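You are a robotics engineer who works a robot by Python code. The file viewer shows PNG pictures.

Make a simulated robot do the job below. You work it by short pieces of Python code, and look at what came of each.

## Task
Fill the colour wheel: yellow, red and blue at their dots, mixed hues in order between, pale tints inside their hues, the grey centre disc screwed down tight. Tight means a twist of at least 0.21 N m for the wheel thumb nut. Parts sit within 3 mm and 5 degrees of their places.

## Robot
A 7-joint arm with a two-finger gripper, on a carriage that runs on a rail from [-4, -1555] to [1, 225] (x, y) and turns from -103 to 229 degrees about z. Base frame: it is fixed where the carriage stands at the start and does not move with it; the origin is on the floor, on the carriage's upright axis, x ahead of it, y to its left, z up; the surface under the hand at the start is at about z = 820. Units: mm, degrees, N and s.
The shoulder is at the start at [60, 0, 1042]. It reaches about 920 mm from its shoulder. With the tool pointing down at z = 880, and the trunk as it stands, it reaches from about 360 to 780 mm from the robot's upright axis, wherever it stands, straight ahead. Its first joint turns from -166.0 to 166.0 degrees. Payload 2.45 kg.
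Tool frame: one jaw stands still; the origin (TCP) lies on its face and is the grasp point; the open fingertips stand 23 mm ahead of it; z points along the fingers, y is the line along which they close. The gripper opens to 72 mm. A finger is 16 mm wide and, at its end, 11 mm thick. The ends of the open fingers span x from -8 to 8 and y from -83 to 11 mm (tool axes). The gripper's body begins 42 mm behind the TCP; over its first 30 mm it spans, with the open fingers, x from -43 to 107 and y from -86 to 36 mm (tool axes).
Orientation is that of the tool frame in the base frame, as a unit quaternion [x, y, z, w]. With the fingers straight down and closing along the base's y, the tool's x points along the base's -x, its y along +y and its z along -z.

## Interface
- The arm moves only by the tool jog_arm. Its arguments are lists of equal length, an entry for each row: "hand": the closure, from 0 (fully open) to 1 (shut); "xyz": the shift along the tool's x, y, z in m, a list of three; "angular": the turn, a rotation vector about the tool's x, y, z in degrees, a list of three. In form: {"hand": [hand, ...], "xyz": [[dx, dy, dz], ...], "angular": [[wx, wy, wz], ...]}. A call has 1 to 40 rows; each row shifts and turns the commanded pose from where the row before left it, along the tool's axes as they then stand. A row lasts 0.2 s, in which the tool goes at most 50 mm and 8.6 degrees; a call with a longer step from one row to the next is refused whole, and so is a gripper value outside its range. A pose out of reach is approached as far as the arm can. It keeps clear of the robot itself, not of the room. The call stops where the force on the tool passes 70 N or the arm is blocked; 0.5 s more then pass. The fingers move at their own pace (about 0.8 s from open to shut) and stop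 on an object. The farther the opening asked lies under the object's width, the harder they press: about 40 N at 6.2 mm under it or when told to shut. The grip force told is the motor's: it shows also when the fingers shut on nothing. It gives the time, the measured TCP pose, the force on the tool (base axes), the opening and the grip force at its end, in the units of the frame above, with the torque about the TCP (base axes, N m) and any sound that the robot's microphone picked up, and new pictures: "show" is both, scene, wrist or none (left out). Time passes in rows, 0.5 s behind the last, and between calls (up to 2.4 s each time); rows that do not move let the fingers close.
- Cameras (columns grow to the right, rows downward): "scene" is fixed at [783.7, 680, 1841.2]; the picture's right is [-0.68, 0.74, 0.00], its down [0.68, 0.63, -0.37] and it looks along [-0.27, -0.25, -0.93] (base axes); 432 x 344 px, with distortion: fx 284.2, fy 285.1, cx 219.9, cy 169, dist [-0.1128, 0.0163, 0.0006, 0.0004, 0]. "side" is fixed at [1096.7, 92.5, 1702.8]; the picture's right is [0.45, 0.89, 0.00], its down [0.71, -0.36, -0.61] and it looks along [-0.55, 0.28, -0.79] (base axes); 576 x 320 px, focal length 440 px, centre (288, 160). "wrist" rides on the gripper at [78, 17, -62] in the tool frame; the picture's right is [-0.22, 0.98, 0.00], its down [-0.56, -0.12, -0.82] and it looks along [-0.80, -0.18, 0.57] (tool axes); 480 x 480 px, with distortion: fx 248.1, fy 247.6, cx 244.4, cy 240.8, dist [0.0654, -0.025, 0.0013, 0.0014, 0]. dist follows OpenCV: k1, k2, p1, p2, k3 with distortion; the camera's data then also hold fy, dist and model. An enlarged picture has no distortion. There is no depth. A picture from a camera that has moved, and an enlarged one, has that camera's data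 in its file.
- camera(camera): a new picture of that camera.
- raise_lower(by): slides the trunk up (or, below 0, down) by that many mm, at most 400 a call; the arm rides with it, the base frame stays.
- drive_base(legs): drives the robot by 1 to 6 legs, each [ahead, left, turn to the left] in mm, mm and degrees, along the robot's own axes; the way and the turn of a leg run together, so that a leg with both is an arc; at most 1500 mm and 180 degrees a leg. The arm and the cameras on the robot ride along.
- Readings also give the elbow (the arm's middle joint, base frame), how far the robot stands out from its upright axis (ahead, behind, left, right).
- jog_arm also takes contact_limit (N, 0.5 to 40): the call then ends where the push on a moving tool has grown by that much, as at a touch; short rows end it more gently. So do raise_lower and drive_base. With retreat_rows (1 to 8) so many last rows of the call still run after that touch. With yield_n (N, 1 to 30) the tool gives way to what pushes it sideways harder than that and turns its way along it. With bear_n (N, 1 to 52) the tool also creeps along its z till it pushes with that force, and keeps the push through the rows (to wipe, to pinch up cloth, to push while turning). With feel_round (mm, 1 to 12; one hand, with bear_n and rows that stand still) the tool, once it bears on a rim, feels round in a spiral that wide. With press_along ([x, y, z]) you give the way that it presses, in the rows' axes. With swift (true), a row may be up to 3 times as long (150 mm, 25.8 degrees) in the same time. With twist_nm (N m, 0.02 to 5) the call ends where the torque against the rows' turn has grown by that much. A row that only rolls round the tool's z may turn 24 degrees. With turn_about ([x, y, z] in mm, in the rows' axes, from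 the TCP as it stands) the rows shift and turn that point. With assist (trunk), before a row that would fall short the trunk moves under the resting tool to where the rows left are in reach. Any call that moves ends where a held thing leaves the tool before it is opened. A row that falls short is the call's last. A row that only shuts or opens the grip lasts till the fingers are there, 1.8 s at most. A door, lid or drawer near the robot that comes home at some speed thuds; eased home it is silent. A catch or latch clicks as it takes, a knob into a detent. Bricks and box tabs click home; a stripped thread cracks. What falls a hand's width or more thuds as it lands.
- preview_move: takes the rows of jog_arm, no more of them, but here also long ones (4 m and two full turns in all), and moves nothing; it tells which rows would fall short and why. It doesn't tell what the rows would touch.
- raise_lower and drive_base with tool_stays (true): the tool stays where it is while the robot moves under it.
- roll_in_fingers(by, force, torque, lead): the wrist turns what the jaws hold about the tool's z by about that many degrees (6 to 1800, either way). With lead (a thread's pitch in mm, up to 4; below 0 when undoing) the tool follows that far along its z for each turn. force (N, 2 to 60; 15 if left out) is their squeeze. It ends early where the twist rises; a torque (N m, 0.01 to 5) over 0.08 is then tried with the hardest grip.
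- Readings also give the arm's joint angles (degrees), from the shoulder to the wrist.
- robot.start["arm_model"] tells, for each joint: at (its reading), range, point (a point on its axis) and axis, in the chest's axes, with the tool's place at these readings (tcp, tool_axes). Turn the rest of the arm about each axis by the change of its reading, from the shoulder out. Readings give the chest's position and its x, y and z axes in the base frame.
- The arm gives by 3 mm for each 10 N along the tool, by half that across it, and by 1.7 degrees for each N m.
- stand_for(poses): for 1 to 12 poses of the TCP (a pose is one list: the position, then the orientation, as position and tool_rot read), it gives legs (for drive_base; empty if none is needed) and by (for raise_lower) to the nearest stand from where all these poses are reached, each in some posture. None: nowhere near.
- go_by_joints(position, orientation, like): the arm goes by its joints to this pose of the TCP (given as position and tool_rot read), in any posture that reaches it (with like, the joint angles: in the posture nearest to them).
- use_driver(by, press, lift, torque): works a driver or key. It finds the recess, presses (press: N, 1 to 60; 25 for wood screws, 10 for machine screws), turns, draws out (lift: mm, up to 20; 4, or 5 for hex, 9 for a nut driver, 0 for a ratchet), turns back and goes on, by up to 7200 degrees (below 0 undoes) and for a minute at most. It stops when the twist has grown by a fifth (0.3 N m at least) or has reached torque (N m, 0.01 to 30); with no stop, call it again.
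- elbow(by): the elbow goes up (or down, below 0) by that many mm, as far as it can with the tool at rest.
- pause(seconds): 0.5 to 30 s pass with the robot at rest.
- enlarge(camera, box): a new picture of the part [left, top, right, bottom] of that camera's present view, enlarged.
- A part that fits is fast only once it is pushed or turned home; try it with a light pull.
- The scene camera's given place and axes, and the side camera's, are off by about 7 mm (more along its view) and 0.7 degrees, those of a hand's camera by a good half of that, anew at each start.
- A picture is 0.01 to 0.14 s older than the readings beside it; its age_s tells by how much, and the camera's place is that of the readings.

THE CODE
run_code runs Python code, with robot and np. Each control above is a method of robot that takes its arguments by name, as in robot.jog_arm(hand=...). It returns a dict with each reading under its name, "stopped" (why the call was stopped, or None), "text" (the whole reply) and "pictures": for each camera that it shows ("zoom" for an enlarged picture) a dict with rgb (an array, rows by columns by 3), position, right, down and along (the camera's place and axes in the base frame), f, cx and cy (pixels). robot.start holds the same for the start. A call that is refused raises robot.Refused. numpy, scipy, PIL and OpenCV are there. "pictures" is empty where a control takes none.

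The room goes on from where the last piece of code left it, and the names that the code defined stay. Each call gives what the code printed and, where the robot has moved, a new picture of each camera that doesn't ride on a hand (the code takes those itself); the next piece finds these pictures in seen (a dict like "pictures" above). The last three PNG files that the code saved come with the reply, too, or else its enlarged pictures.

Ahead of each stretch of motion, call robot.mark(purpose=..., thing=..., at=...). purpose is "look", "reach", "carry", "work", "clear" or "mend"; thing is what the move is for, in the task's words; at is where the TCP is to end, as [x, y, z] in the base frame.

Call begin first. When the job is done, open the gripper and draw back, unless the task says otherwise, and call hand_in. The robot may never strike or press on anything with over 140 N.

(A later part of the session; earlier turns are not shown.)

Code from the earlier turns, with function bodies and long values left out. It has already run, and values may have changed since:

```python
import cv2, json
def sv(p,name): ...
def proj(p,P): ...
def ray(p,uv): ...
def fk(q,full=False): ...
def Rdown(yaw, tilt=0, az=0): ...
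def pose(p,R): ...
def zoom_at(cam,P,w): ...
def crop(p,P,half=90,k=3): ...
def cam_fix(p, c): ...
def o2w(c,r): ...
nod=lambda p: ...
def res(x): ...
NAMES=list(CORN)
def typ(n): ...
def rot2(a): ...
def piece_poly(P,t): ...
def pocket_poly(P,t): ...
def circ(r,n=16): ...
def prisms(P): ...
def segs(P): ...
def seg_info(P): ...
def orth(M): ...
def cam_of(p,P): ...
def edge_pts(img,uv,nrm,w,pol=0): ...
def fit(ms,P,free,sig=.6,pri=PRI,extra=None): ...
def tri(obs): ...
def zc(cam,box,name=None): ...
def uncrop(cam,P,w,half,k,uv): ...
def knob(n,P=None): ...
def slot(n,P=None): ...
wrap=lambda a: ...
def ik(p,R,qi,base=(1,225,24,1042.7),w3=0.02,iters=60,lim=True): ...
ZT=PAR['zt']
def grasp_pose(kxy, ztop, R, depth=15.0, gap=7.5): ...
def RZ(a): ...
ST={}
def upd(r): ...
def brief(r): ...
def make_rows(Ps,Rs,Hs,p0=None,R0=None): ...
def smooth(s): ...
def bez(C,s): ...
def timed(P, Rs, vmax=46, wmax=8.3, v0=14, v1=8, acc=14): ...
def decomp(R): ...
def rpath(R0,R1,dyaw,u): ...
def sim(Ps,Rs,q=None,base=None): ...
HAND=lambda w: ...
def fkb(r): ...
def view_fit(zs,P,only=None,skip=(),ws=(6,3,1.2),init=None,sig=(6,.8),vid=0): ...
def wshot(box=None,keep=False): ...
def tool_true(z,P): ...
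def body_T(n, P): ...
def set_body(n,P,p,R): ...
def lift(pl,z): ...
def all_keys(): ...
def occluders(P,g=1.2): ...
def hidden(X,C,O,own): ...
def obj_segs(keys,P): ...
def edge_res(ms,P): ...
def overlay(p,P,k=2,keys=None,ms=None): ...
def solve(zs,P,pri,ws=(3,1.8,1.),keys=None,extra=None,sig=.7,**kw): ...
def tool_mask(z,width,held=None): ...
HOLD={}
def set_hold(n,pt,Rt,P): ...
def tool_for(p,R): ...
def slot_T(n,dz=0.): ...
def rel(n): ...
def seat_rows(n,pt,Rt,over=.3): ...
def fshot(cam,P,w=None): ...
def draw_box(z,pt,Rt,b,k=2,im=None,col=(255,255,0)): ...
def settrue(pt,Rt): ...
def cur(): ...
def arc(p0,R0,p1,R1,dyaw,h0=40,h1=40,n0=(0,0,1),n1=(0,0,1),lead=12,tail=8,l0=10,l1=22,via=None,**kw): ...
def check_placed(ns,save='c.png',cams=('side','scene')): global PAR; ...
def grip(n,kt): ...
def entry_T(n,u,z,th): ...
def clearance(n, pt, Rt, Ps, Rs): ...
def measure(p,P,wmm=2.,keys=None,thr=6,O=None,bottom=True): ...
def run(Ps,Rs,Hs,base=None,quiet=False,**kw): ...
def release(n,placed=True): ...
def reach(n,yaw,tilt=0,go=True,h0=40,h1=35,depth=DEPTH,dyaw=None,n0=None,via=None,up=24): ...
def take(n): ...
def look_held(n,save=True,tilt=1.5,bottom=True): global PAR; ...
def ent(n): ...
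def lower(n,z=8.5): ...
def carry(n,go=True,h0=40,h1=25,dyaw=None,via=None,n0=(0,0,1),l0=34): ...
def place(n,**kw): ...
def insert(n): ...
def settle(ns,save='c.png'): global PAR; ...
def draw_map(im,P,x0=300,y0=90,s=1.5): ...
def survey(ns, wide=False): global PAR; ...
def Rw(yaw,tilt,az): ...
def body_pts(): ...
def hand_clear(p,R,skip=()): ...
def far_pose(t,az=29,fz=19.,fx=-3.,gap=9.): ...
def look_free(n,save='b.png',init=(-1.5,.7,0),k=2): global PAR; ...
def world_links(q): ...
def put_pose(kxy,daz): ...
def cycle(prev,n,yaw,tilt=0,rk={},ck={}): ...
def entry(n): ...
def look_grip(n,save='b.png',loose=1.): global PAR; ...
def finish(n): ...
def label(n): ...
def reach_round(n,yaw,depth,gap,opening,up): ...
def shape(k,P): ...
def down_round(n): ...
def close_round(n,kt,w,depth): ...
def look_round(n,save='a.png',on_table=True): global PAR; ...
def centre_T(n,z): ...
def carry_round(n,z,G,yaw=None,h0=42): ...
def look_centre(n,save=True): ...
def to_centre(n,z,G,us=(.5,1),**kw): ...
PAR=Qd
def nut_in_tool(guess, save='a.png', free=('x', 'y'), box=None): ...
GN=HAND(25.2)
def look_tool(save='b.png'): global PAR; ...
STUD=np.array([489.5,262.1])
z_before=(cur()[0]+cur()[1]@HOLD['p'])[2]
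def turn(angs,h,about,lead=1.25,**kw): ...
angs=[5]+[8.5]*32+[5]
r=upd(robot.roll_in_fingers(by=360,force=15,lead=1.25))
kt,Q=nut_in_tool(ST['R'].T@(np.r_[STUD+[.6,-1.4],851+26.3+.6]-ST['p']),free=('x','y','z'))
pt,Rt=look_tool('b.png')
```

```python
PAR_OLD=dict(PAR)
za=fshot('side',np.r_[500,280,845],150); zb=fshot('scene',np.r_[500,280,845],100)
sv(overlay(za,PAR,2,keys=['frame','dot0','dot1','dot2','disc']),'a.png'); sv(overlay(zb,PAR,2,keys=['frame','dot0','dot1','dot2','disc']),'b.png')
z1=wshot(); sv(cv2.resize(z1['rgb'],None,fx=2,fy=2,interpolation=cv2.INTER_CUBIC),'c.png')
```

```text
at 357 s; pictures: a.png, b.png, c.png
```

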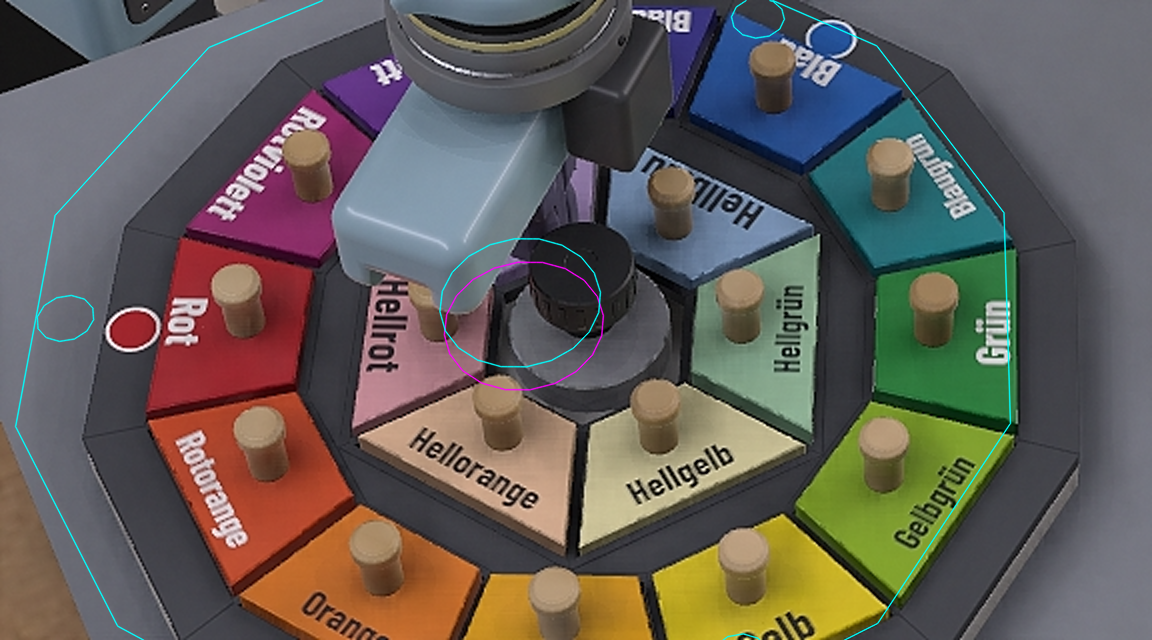

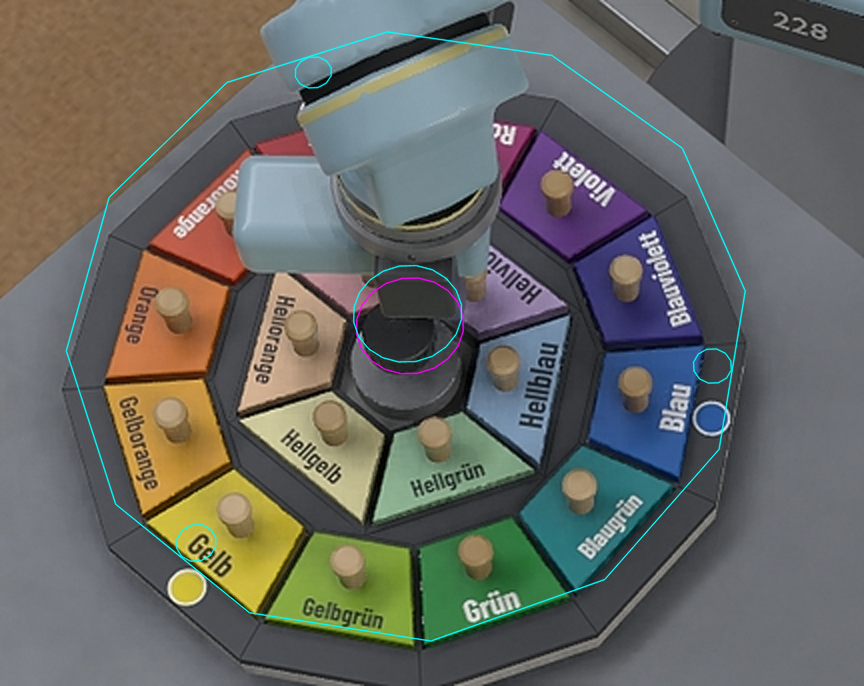

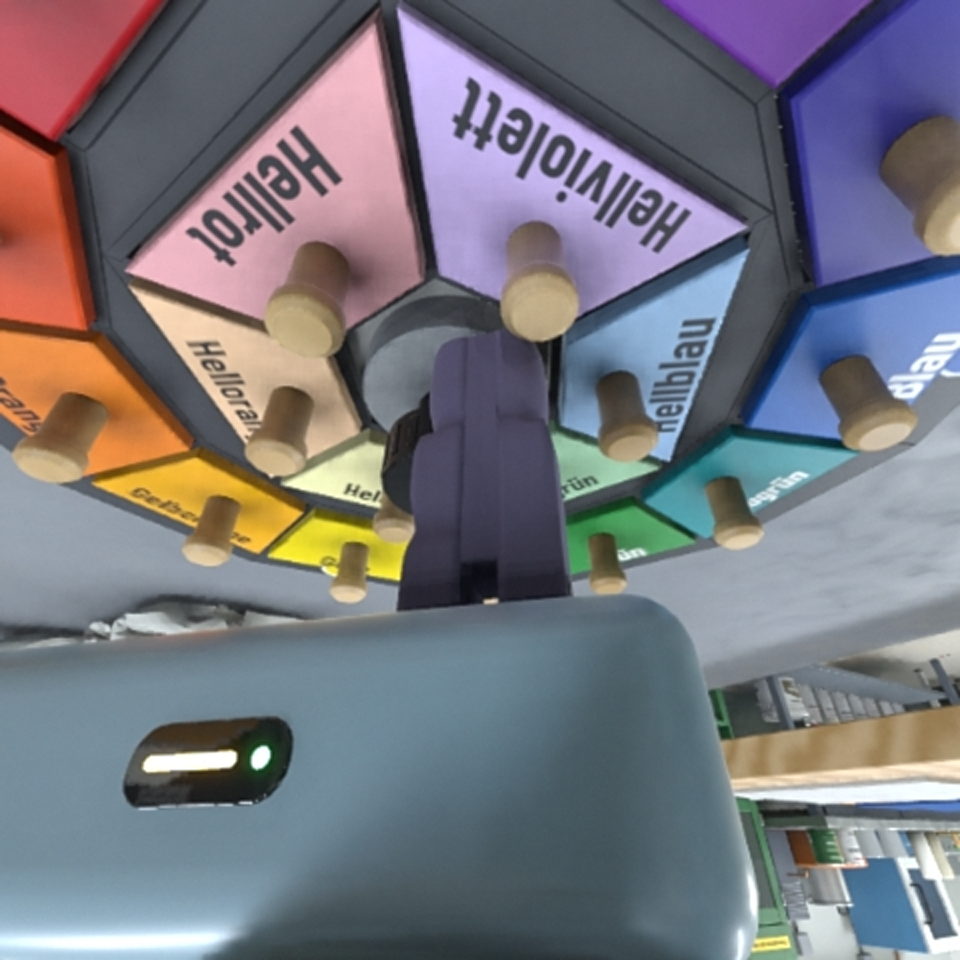

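```python
def move_wheel(P,x,y,a):
    Q=dict(P); c0=np.array([P['wx'],P['wy']]); da=a-P['wa']
    for n in NAMES+['disc']:
        p=np.array([x,y])+rot2(da)@(np.array([P[n+'.x'],P[n+'.y']])-c0); Q[n+'.x'],Q[n+'.y']=float(p[0]),float(p[1]); Q[n+'.a']=P[n+'.a']+da
    Q.update(wx=float(x),wy=float(y),wa=float(a)); Q['nut.x']=float(x); Q['nut.y']=float(y); return Q
from scipy.optimize import least_squares
def fit_wheel(P,zs,x0,ws=(4,2,1.),keys=None):
    x=np.array(x0,float); keys=keys or NAMES+['frame','dot0','dot1','dot2','disc']
    for w in ws:
        Q=move_wheel(P,*x); O=occluders(Q); ms=[m for m in (measure(z,Q,w,keys,O=O) for z in zs) if m]
        x=least_squares(lambda v:np.concatenate(edge_res(ms,move_wheel(P,*v))),x,loss='cauchy',f_scale=.6*max(1,w/2),diff_step=None,x_scale=[1,1,.5]).x
    Q=move_wheel(P,*x); e=np.abs(np.concatenate(edge_res(ms,Q))); print('wheel',x.round(2),'moved',(x-[489.58,262.02,3.67]).round(2),'n',len(e),'med',np.median(e).round(2)); return Q,ms
def wheel_shots(c):
    return [fshot(cam,np.r_[c[0]+dx,c[1]+dy,845]) for cam in('side','scene') for dx,dy in((0,0),(70,70),(70,-70),(-70,70),(-70,-70))]
# first guess from the yellow and blue dots in the scene picture
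q=cam_of(zb,PAR)
def onplane(q,uv,z):
    d=ray(q,np.array([uv],float))[0]; return q['position']+d*(z-q['position'][2])/d[2]
g=[onplane(q,np.array(a)/2,839.3)-onplane(q,np.array(b)/2,839.3) for a,b in(((187,586),(196,542)),((711,418),(712,366)))]; print(g)
PAR['nut.z']=851.5-ZT; zs=wheel_shots([505,278]); g=np.mean(g,0)
Q,ms=fit_wheel(PAR,zs,[PAR['wx']+g[0],PAR['wy']+g[1],PAR['wa']]); PAR=Q; STUD=np.array([PAR['wx'],PAR['wy']])
pr={'nut.x':(STUD[0],.3),'nut.y':(STUD[1],.3),'nut.z':(851.5-ZT,3),'nut.rx':(0,2),'nut.ry':(0,2)}
zn=[fshot('side',np.r_[STUD,865],48),fshot('scene',np.r_[STUD,865],48)]
Q,sd,m2=solve(zn,PAR,pr,keys=['nut'],ws=(3,1.5,.8)); print({k:round(Q[k]+(ZT if k=='nut.z' else 0),2) for k in pr},sd); PAR=Q
im=overlay(zn[0],PAR,2,keys=['nut','disc'],ms=m2); sv((255*(im/255.)**.6).astype(np.uint8),'a.png')
sv(overlay(zb,PAR,2),'b.png')
HOLD['p']=ST['R'].T@(np.r_[STUD,PAR['nut.z']+ZT]-ST['p']-[-1.1,.6,0]); pt,Rt=look_tool('c.png'); print('tool',pt,'stud in tool',Rt.T@(np.r_[STUD,pt[2]]-pt))
for m in NAMES:
    if m.startswith('Hell'): print(m,(Rt.T@(np.r_[knob(m),866.2]-pt)).round(1))
```

```text
[array([17.  , 12.34,  0.  ]), array([19.64, 17.27,  0.  ])]
wheel [506.52 277.95   2.41] moved [16.94 15.93 -1.26] n 1766 med 0.42
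{'nut.x': 506.54, 'nut.y': 277.98, 'nut.z': 851.43, 'nut.rx': 0.09, 'nut.ry': 0.33} {'nut.x': np.float64(0.273956966450171), 'nut.y': np.float64(0.26440904226953554), 'nut.z': np.float64(0.4569296787959942), 'nut.rx': np.float64(0.8524536921985265), 'nut.ry': np.float64(1.1940880856580347)}
view [-0.84  0.8  -0.15 -0.04  0.13 -0.2 ] sd [0.11 0.14 0.14] n 579 med 0.47
tool [479.75 274.01 882.68] stud in tool [-22.7  -14.73  -0.04]
Hellgruen [-66.6   1.6  16.6]
Hellrot [ 20.8 -31.6  16.3]
Hellorange [-15.1 -61.3  16.2]
Hellgelb [-59.3 -44.7  16.4]
Hellblau [-29.9  31.2  16.7]
Hellviolett [13.9 14.3 16.5]
at 357 s; pictures: a.png, b.png, c.png
```

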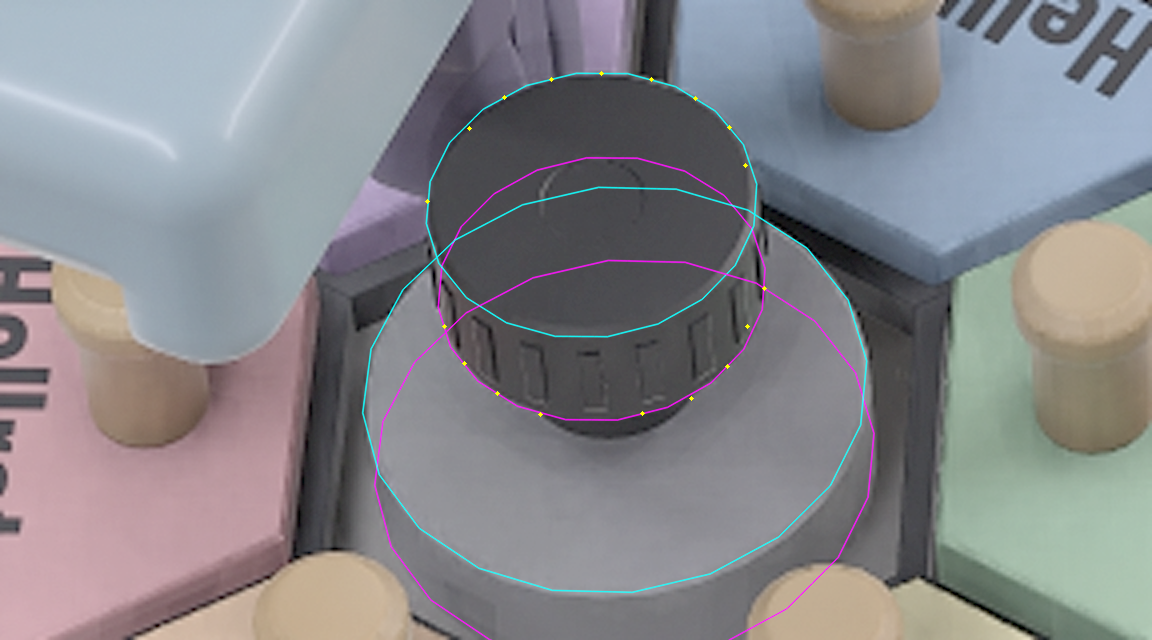

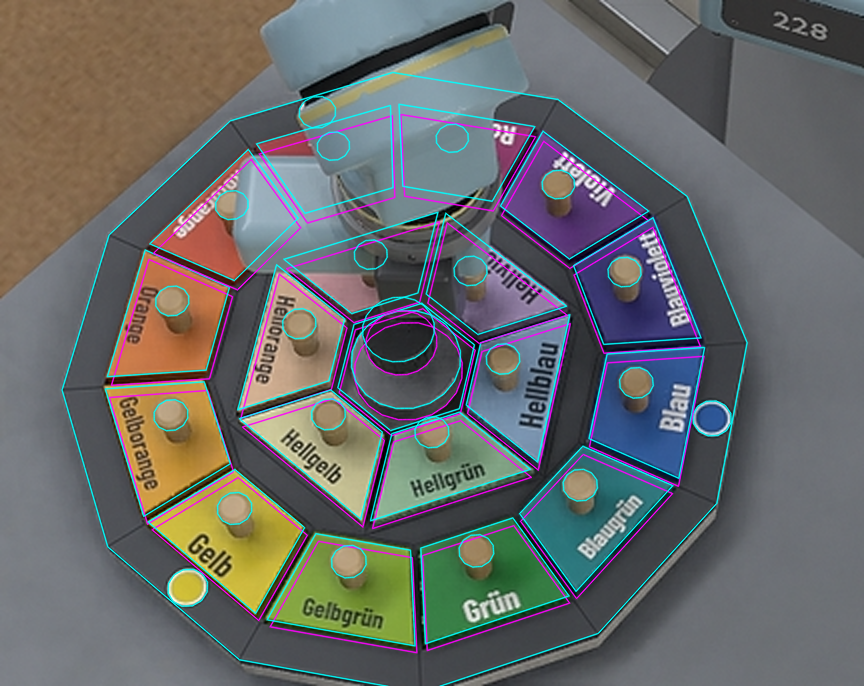

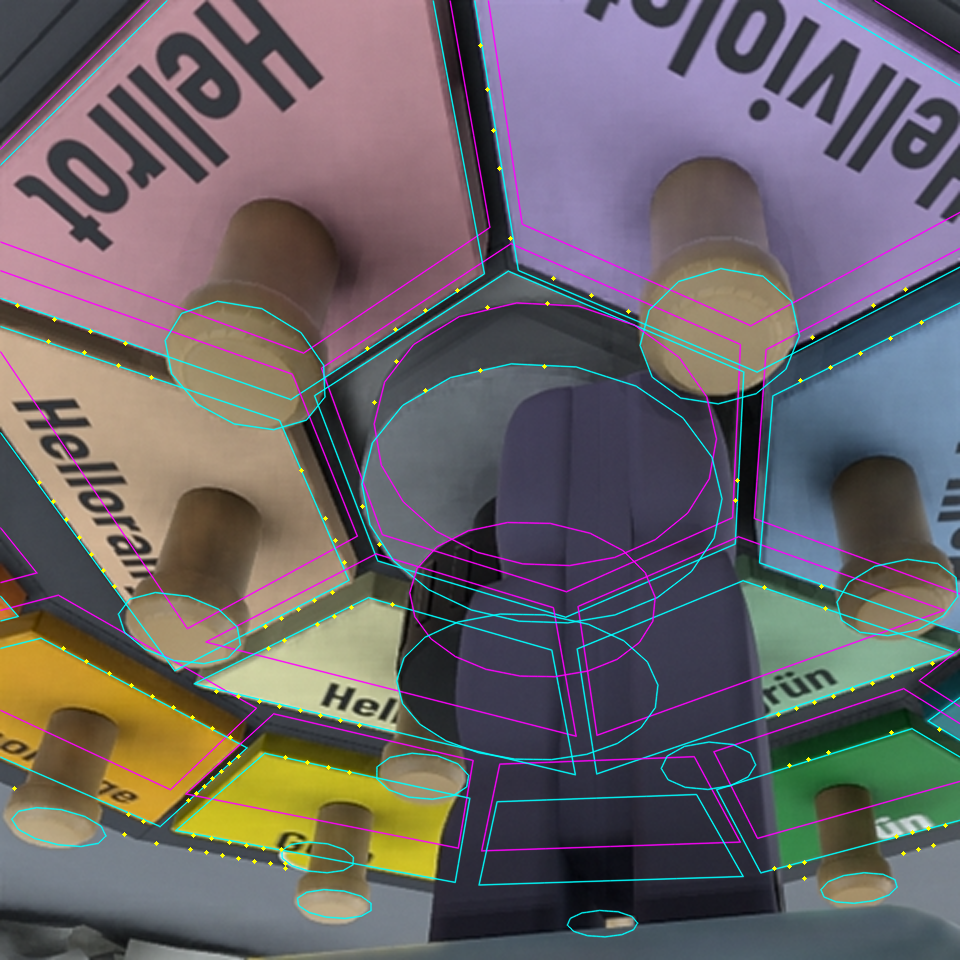

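```python
pt,Rt=cur(); NZ=851.45; NTOP=NZ+26.3
a=pt+Rt@[1.7,-4.4,0]; y0=decomp(Rt)[0]; Y0=160
Ps=[pt+Rt@[1.2,-3,0]+[0,0,.5],a+[0,0,4],a+[0,0,13],a+[0,0,22],a+[0,0,28]]; Rs=[Rt]*5; Hs=[1.]*5
c0=a[:2]+(Rt@[0,-22,0])[:2]; N=15
for i in range(1,N+1):
    u=i/N; s=smooth(min(1,u*1.25)); R=Rdown(y0+(Y0-y0)*u); c=c0+(STUD-c0)*s
    z=a[2]+30 if i<N-2 else a[2]+30+(NTOP+5+23-a[2]-30)*(i-N+3)/3
    Ps.append(np.r_[c,z]-R@[0,-22,0]); Rs.append(R); Hs.append(HAND(min(44,44*u*1.6)))
Ps=np.array(Ps); print(Ps.round(1).tolist()); pv=robot.preview_move(**make_rows(Ps,Rs,Hs,pt,Rt))['text']; print(pv); assert pv.startswith('every')
robot.mark(purpose='mend',thing=label('nut'),at=(Ps[-1]-[0,0,15]).tolist()); r=run(Ps,Rs,Hs,base=(pt,Rt))
def where(save='b.png'):
    # hand against the wheel (wrist pictures); the nut rides on the stud
    HOLD['p']=ST['R'].T@(np.r_[STUD,NZ]-ST['p']-[-.8,1.,0]); pt,Rt=look_tool(save); k=Rt.T@(np.r_[STUD,NZ+26.3]-pt); print('nut top in tool by the map',k,'yaw',round(decomp(Rt)[0],1)); return pt,Rt,k
pt,Rt,k=where(); kt,Q=nut_in_tool(k,free=('x','y','z'))
```

```text
[[480.8, 271.0, 883.2], [481.4, 269.6, 886.7], [481.4, 269.6, 895.7], [481.4, 269.6, 904.7], [481.4, 269.6, 910.7], [479.4, 267.9, 912.7], [478.2, 266.8, 912.7], [477.6, 266.2, 912.7], [477.6, 266.0, 912.7], [478.2, 265.9, 912.7], [479.2, 266.0, 912.7], [480.7, 266.0, 912.7], [482.5, 265.9, 912.7], [484.5, 265.6, 912.7], [486.8, 265.0, 912.7], [489.1, 263.8, 912.7], [491.3, 262.1, 912.7], [493.6, 260.1, 910.4], [496.2, 258.5, 908.1], [499.0, 257.3, 905.8]]
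every row is in reach
t 361.3 pos [501.2, 258.9, 904.9] F [-0.1, 0.2, -0.7] T [0.0, -0.01, 0.01] w 44.4 ff 0.1 q [29.9, 24.3, 10.7, 114.3, -19.6, 48.6, -164.3] chest [1.2, 217.3, 948.6] stop: None 
   err [ 2.2   1.62 -0.85] [-0.06 -0.34  0.3 ]
view [-0.35 -0.49 -0.25 -0.02  0.11 -0.11] sd [0.11 0.15 0.16] n 567 med 0.43
nut top in tool by the map [ -1.37 -20.27  26.97] yaw 160.1
nut top in tool [ -1.1  -20.02  27.11] axis in tool [ 0.01 -0.   -1.  ] sd [0.19 0.2  0.27] n 43 med 0.27
at 361 s; pictures: scene, side, b.png, a.png
```

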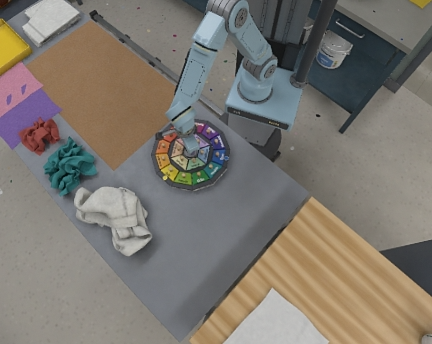

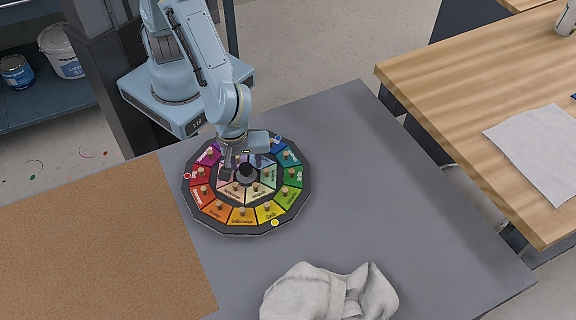

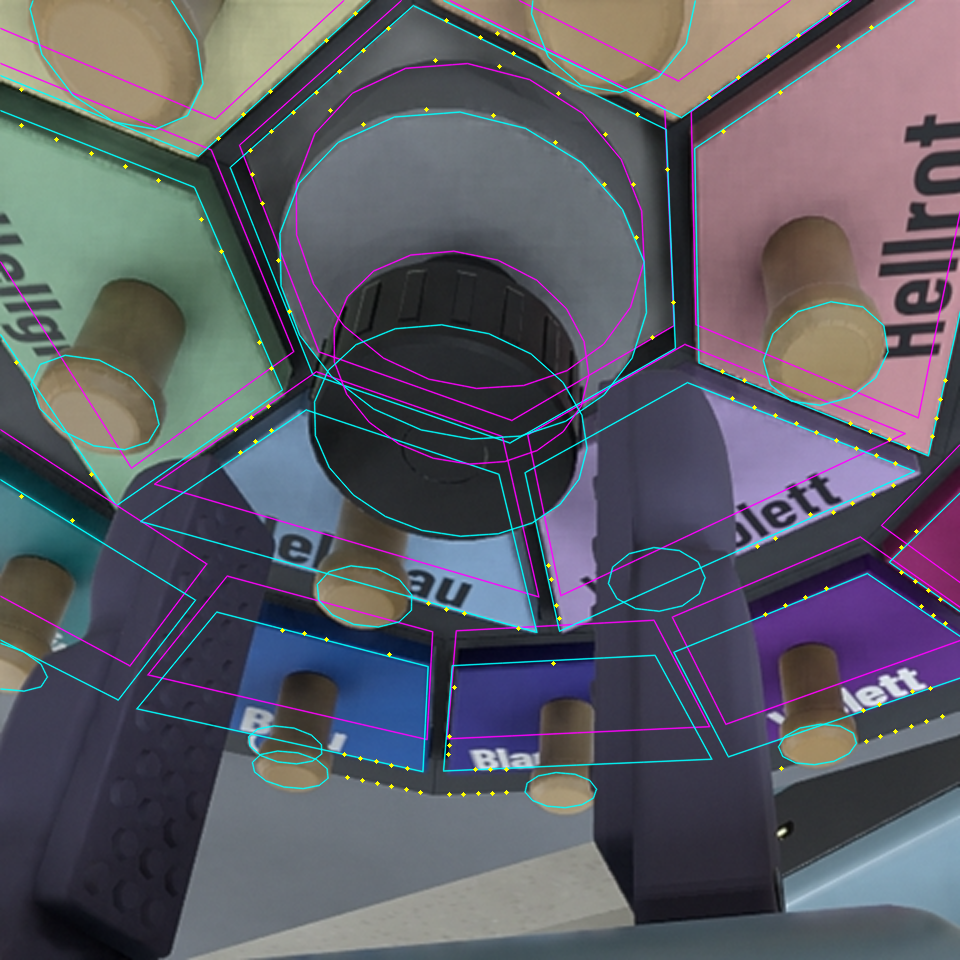

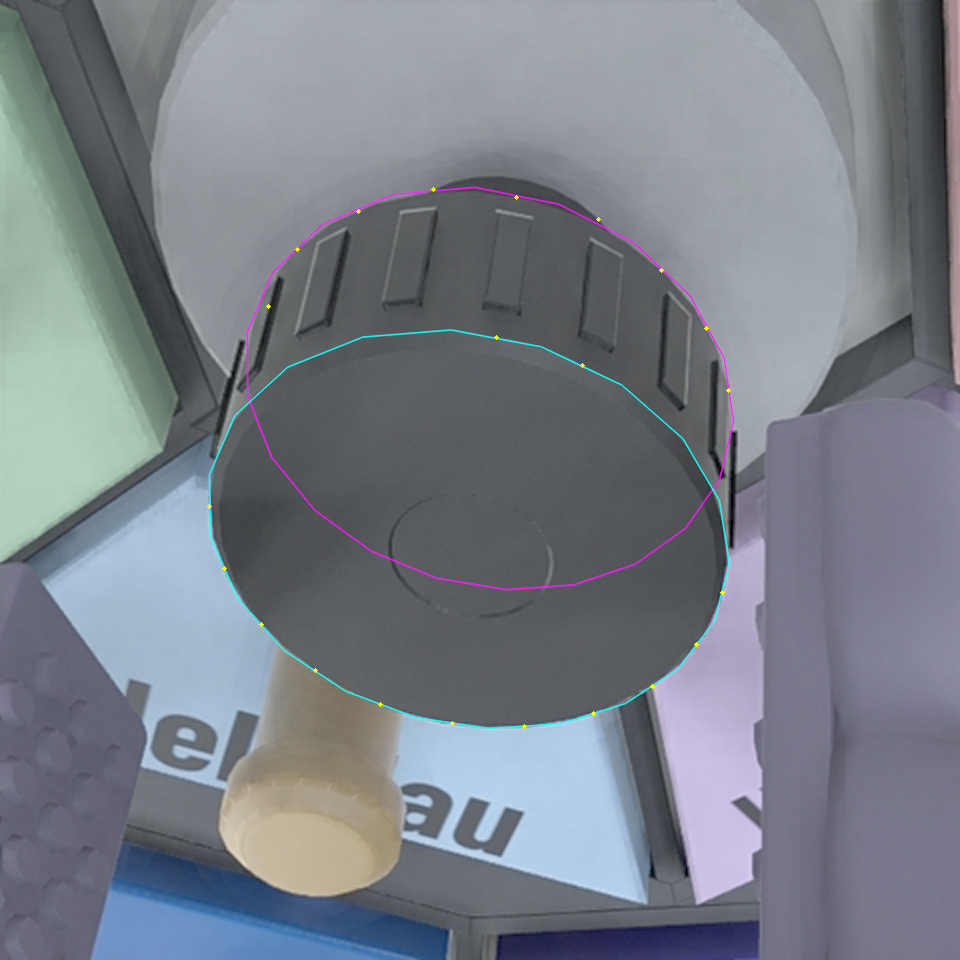

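```python
pt,Rt=cur(); R1=Rdown(160); p1=np.r_[STUD,NZ+26.3]-R1@[0,-20.3,12.5]
robot.mark(purpose='reach',thing=label('nut'),at=(np.r_[STUD,NZ+26.3]-R1@[0,-15,12.5]).tolist())
r=run([np.r_[p1[:2],pt[2]+(p1[2]-pt[2])*u] for u in(.35,.75,1)],[R1]*3,[HAND(41)]*3,base=(pt,Rt))
pt,Rt,k=where(None); kt,Q=nut_in_tool(k,free=('x','y','z'))
```

```text
t 362.3 pos [499.3, 256.7, 892.3] F [0.7, 0.7, 0.1] T [0.02, -0.01, 0.03] w 41.3 ff 0.0 q [32.8, 25.9, 14.1, 115.1, -21.4, 46.6, -161.7] chest [1.1, 217.4, 948.8] stop: None 
   err [-0.28 -2.17  2.05] [0.25 0.07 0.19]
view [ 0.41  0.58 -1.44 -0.05  0.08 -0.05] sd [0.09 0.15 0.12] n 495 med 0.52
nut top in tool by the map [ -0.5  -21.74  13.2 ] yaw 160.2
nut top in tool [ -0.41 -21.51  13.39] axis in tool [-0. -0. -1.] sd [0.23 0.2  0.26] n 41 med 0.21
at 362 s; pictures: scene, side, a.png
```

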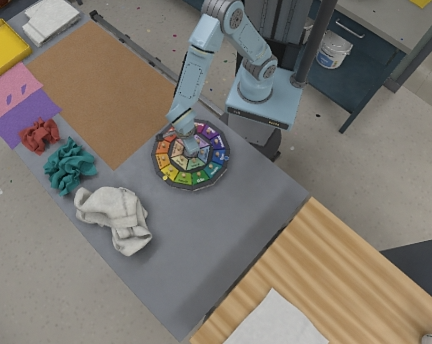

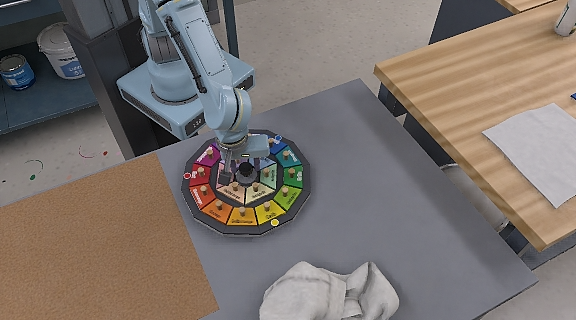

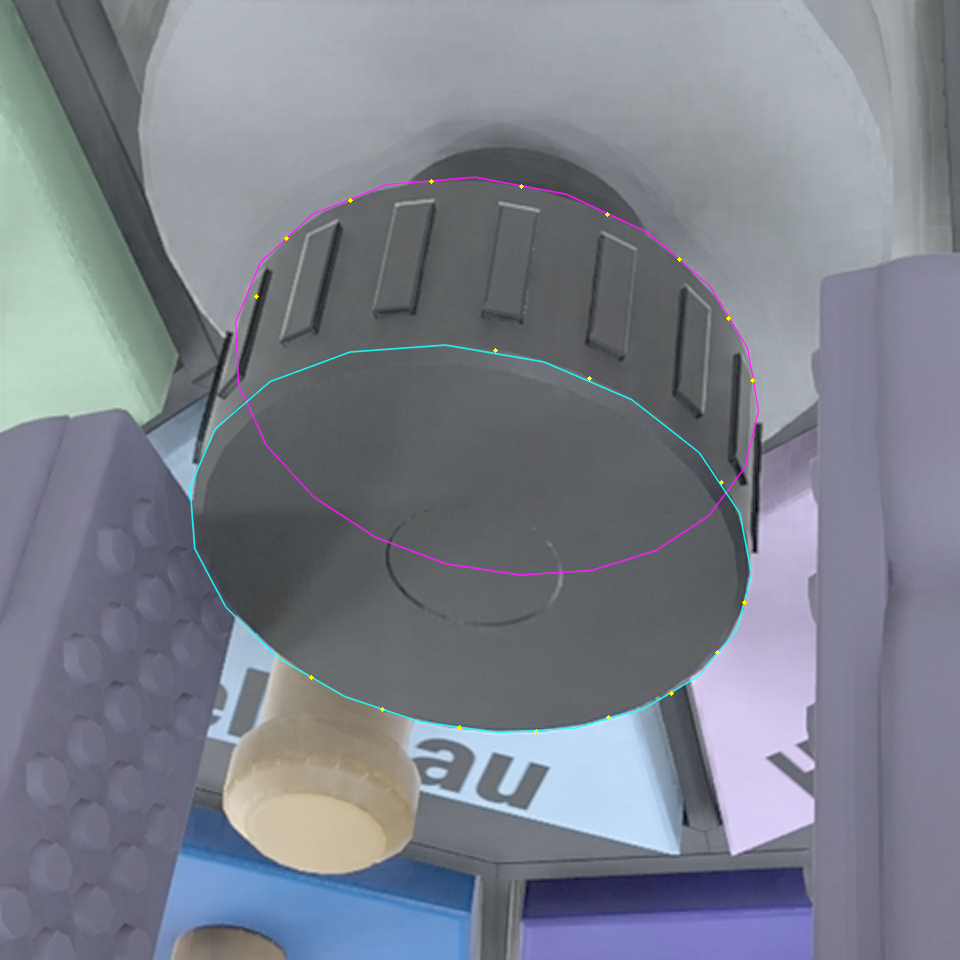

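```python
GN=HAND(26)
def grip_nut(kt,depth=11,h=None):
    pt,Rt=ST['p'].copy(),ST['R'].copy(); sh=Rt@[kt[0],kt[1]+15.3,kt[2]-(23-depth)]; R1=Rdown(decomp(Rt)[0]); print('shift',sh)
    r=run([pt+sh*.7,pt+sh,pt+sh],[R1]*3,[HAND(38),HAND(34.5),GN if h is None else h],base=(pt,Rt)); return nut_in_tool(np.array([0,-15.,23-depth]),free=('x','y','z'))[0]
kt=grip_nut(kt); print(ST['r']['text']); pt,Rt,k=where(None)
```

```text
shift [ 1.72  5.99 -1.37]
t 363.4 pos [501.8, 262.8, 890.9] F [0.7, 1.7, 0.0] T [-0.02, 0.01, -0.01] w 31.0 ff 32.3 q [32.0, 26.2, 14.1, 114.9, -21.5, 46.5, -160.9] chest [1.2, 217.4, 948.8] stop: None 
   err [ 0.78  0.11 -0.03] [ 0.23 -0.04 -0.  ]
nut top in tool [  0.69 -15.28  11.84] axis in tool [-0. -0. -1.] sd [0.23 0.23 0.28] n 30 med 0.28
time_s: 363.4
position: [501.8, 262.8, 890.9]
tool_rot: [0.985, -0.172, 0.0, -0.002]
contact_force: [0.7, 1.7, 0.0]
torque: [-0.02, 0.01, -0.01]
width: 31.0
finger_force: 32.3
joint angles: [32.0, 26.2, 14.1, 114.9, -21.5, 46.5, -160.9]
elbow: [268.5, 217.8, 1296.7]
joints allow a turn about the tool's z of: [360.0, -40.0]
trunk travel left (down, up): [-431.0, 159.0]
robot x, y, heading: [3.3, 218.8, 23.8]
stands out: [546.0, 912.0, 248.0, 1863.0]
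chest position: [1.2, 217.4, 948.8]
chest axes: [[0.916, 0.4011, -0.0001], [-0.4011, 0.916, -0.0001], [0.0, 0.0001, 1.0]]
view [-1.01  0.89 -1.62 -0.02  0.07  0.05] sd [0.09 0.14 0.15] n 498 med 0.44
nut top in tool by the map [  0.67 -15.45  11.61] yaw 160.2
at 363 s; pictures: scene, side, a.png
```

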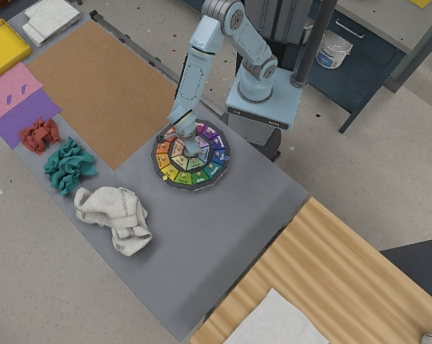

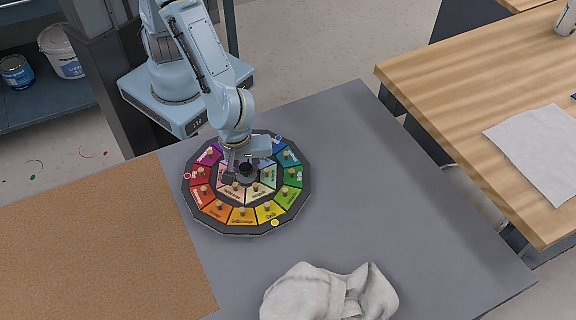

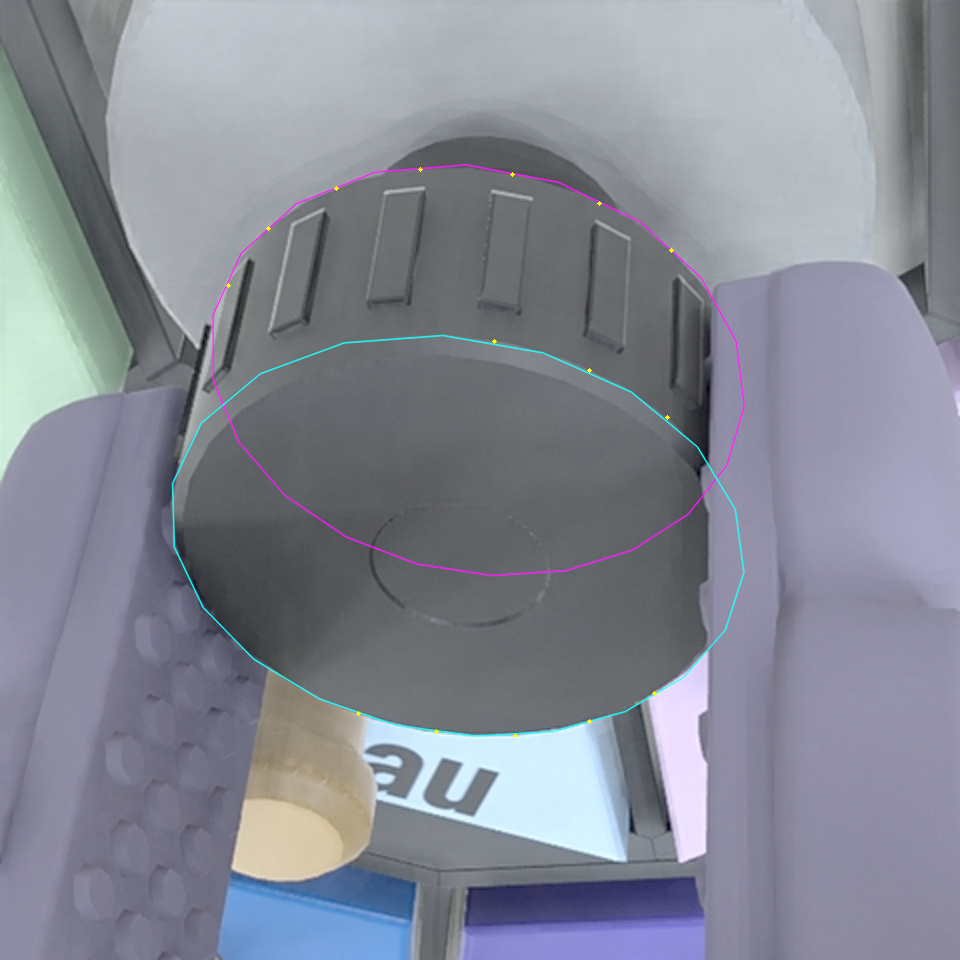

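```python
def after(save='b.png',nut=True):
    # refit the wheel in the fixed cameras, then hand and nut against it
    global PAR,STUD,NZ
    PAR['nut.z']=NZ-ZT; Q,ms=fit_wheel(PAR,wheel_shots(STUD),[PAR['wx'],PAR['wy'],PAR['wa']],ws=(3,1.6,.9)); PAR=Q; STUD=np.array([PAR['wx'],PAR['wy']])
    pt,Rt,k=where(save); kt,Q=nut_in_tool(k,free=('x','y','z')); b=pt+Rt@(kt+[0,0,26.3]); print('boss bottom',b,'gap to disc',round(b[2]-846.6,2)); NZ=float(b[2]); return kt
def stroke(kt,deg=333,tw=.12,press=4):
    n=int(round((deg-10)/8.5)); angs=[5]+[min(8.5,(deg-10)/n)]*n+[5]; y1=decomp(ST['R'])[0]-sum(angs)
    robot.mark(purpose='work',thing=label('nut'),at=(np.r_[STUD,ST['p'][2]-deg/360*1.25]-Rdown(y1)@[kt[0],kt[1],0]).tolist())
    return turn(angs,GN,[kt[0],kt[1]-.05,20],bear_n=press,twist_nm=tw)
r=stroke(kt); NZ-=1.15; kt=after()
```

```text
time_s: 376.3
position: [506.5, 261.1, 889.8]
tool_rot: [0.998, 0.062, 0.0, 0.0]
contact_force: [-0.1, 0.5, 2.8]
torque: [0.0, 0.05, 0.05]
width: 31.0
finger_force: 23.8
joint angles: [-26.5, 49.6, -72.7, 113.6, 34.9, 73.2, 104.5]
elbow: [288.1, 459.9, 1201.8]
joints allow a turn about the tool's z of: [140.0, -360.0]
trunk travel left (down, up): [-431.0, 159.0]
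robot x, y, heading: [3.3, 218.7, 23.8]
stands out: [581.0, 912.0, 248.0, 1863.0]
chest position: [1.1, 217.3, 948.8]
chest axes: [[0.9161, 0.401, 0.0001], [-0.401, 0.9161, -0.0001], [-0.0001, 0.0, 1.0]]
wheel [506.48 277.94   2.38] moved [16.9  15.92 -1.29] n 1726 med 0.38
view [ 1.47  0.65 -2.    0.04  0.08 -0.18] sd [0.1  0.13 0.12] n 503 med 0.54
nut top in tool by the map [  0.49 -15.95  11.32] yaw -173.2
nut top in tool [  0.76 -15.27  11.52] axis in tool [ 0.  0. -1.] sd [0.32 0.22 0.31] n 29 med 0.38
boss bottom [506.78 277.29 850.1 ] gap to disc 3.5
at 376 s; pictures: scene, side, b.png, a.png
```

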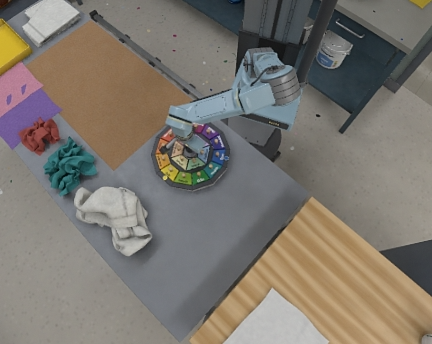

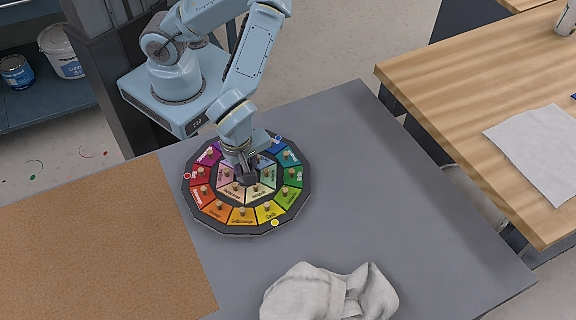

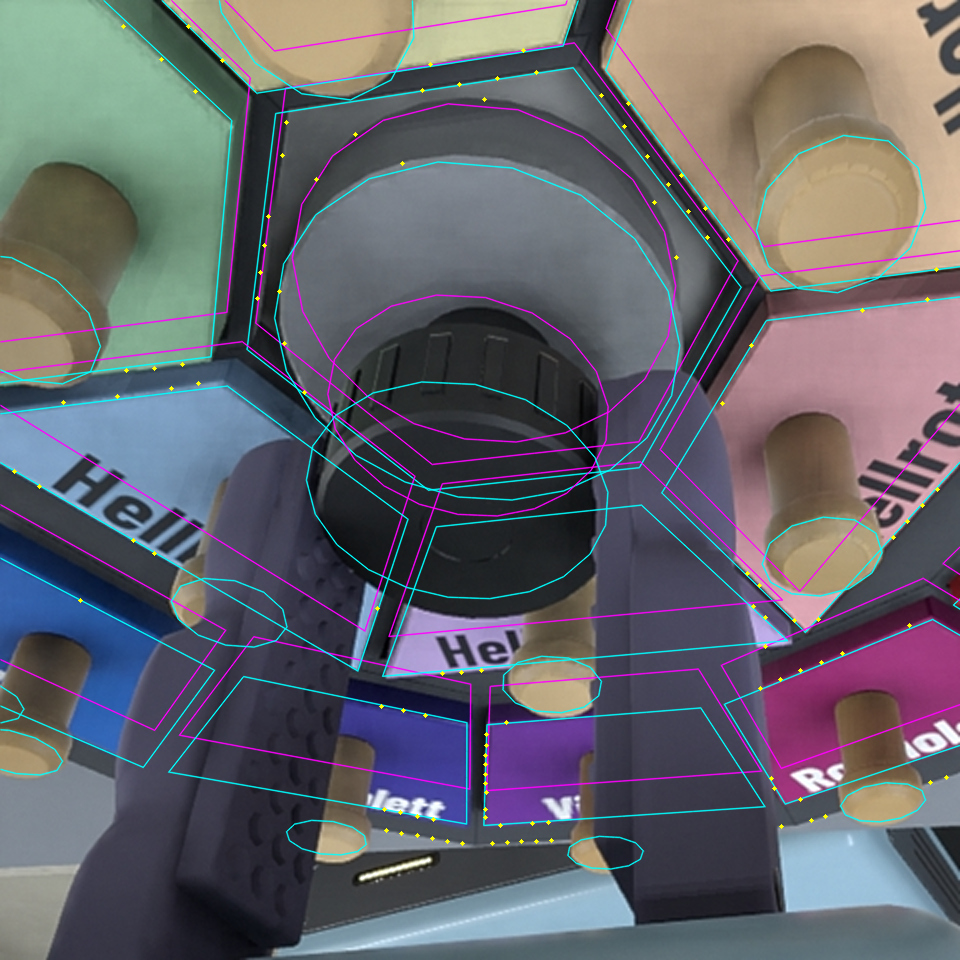

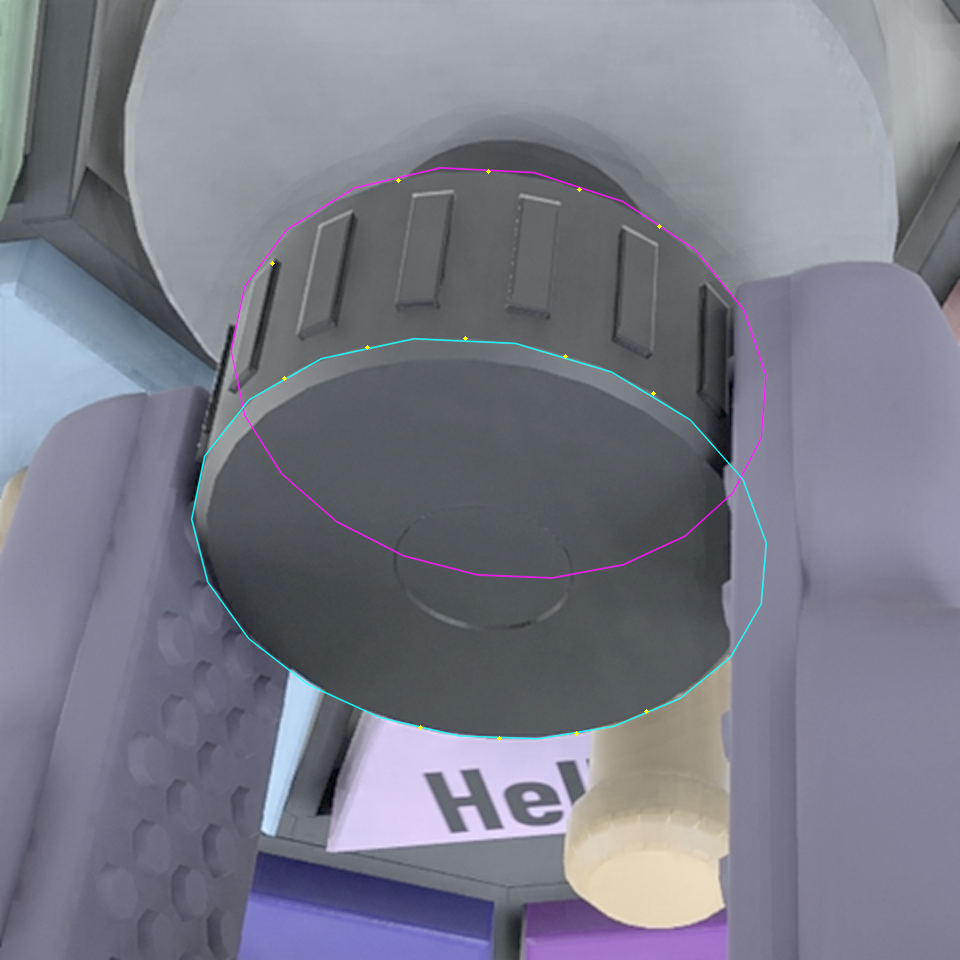

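```python
def wind_back(kt,y1=156,up=3.5):
    pt,Rt=ST['p'].copy(),ST['R'].copy(); y0=decomp(Rt)[0]; y0=y0-360 if y0>y1-20 else y0; c=(pt+Rt@[kt[0],kt[1],0])[:2]
    n=int(np.ceil((y1-y0-3)/8.5)); ys=np.r_[y0+3,np.linspace(y0+3,y1,n+1)[1:]]; Ps=[pt]; Rs=[Rt]
    for i,y in enumerate(ys):
        R=Rdown(y); Ps.append(np.r_[c,pt[2]+min(up,(i+1)*2)]-R@[0,-22,0]); Rs.append(R)
    assert len(Ps)<=40,len(Ps)
    robot.mark(purpose='reach',thing=label('nut'),at=(np.r_[c,pt[2]]-Rs[-1]@[0,-15.3,0]).tolist())
    r=run(np.array(Ps),Rs,[HAND(44)]*len(Ps),base=(pt,Rt),contact_limit=4); return r
r=wind_back(kt,y1=152); kt=after()
```

```text
t 385.0 pos [496.7, 255.9, 890.3] F [-0.6, -0.5, -0.5] T [0.03, 0.01, 0.0] w 43.3 ff 0.0 q [35.0, 25.9, 17.0, 115.8, -23.7, 46.5, -151.3] chest [1.2, 217.3, 948.6] stop: None 
   err [ 1.66 -1.02 -3.  ] [-0.11  0.03  0.23]
wheel [506.46 277.93   2.39] moved [16.88 15.91 -1.28] n 1713 med 0.43
view [-0.63  1.02 -0.37 -0.05  0.13 -0.14] sd [0.1  0.13 0.11] n 500 med 0.53
nut top in tool by the map [ -0.63 -23.4   13.54] yaw 151.9
nut top in tool [ -0.38 -23.23  13.63] axis in tool [ 0.  0. -1.] sd [0.2  0.26 0.27] n 37 med 0.3
boss bottom [506.51 277.61 850.02] gap to disc 3.42
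at 385 s; pictures: scene, side, b.png, a.png
```

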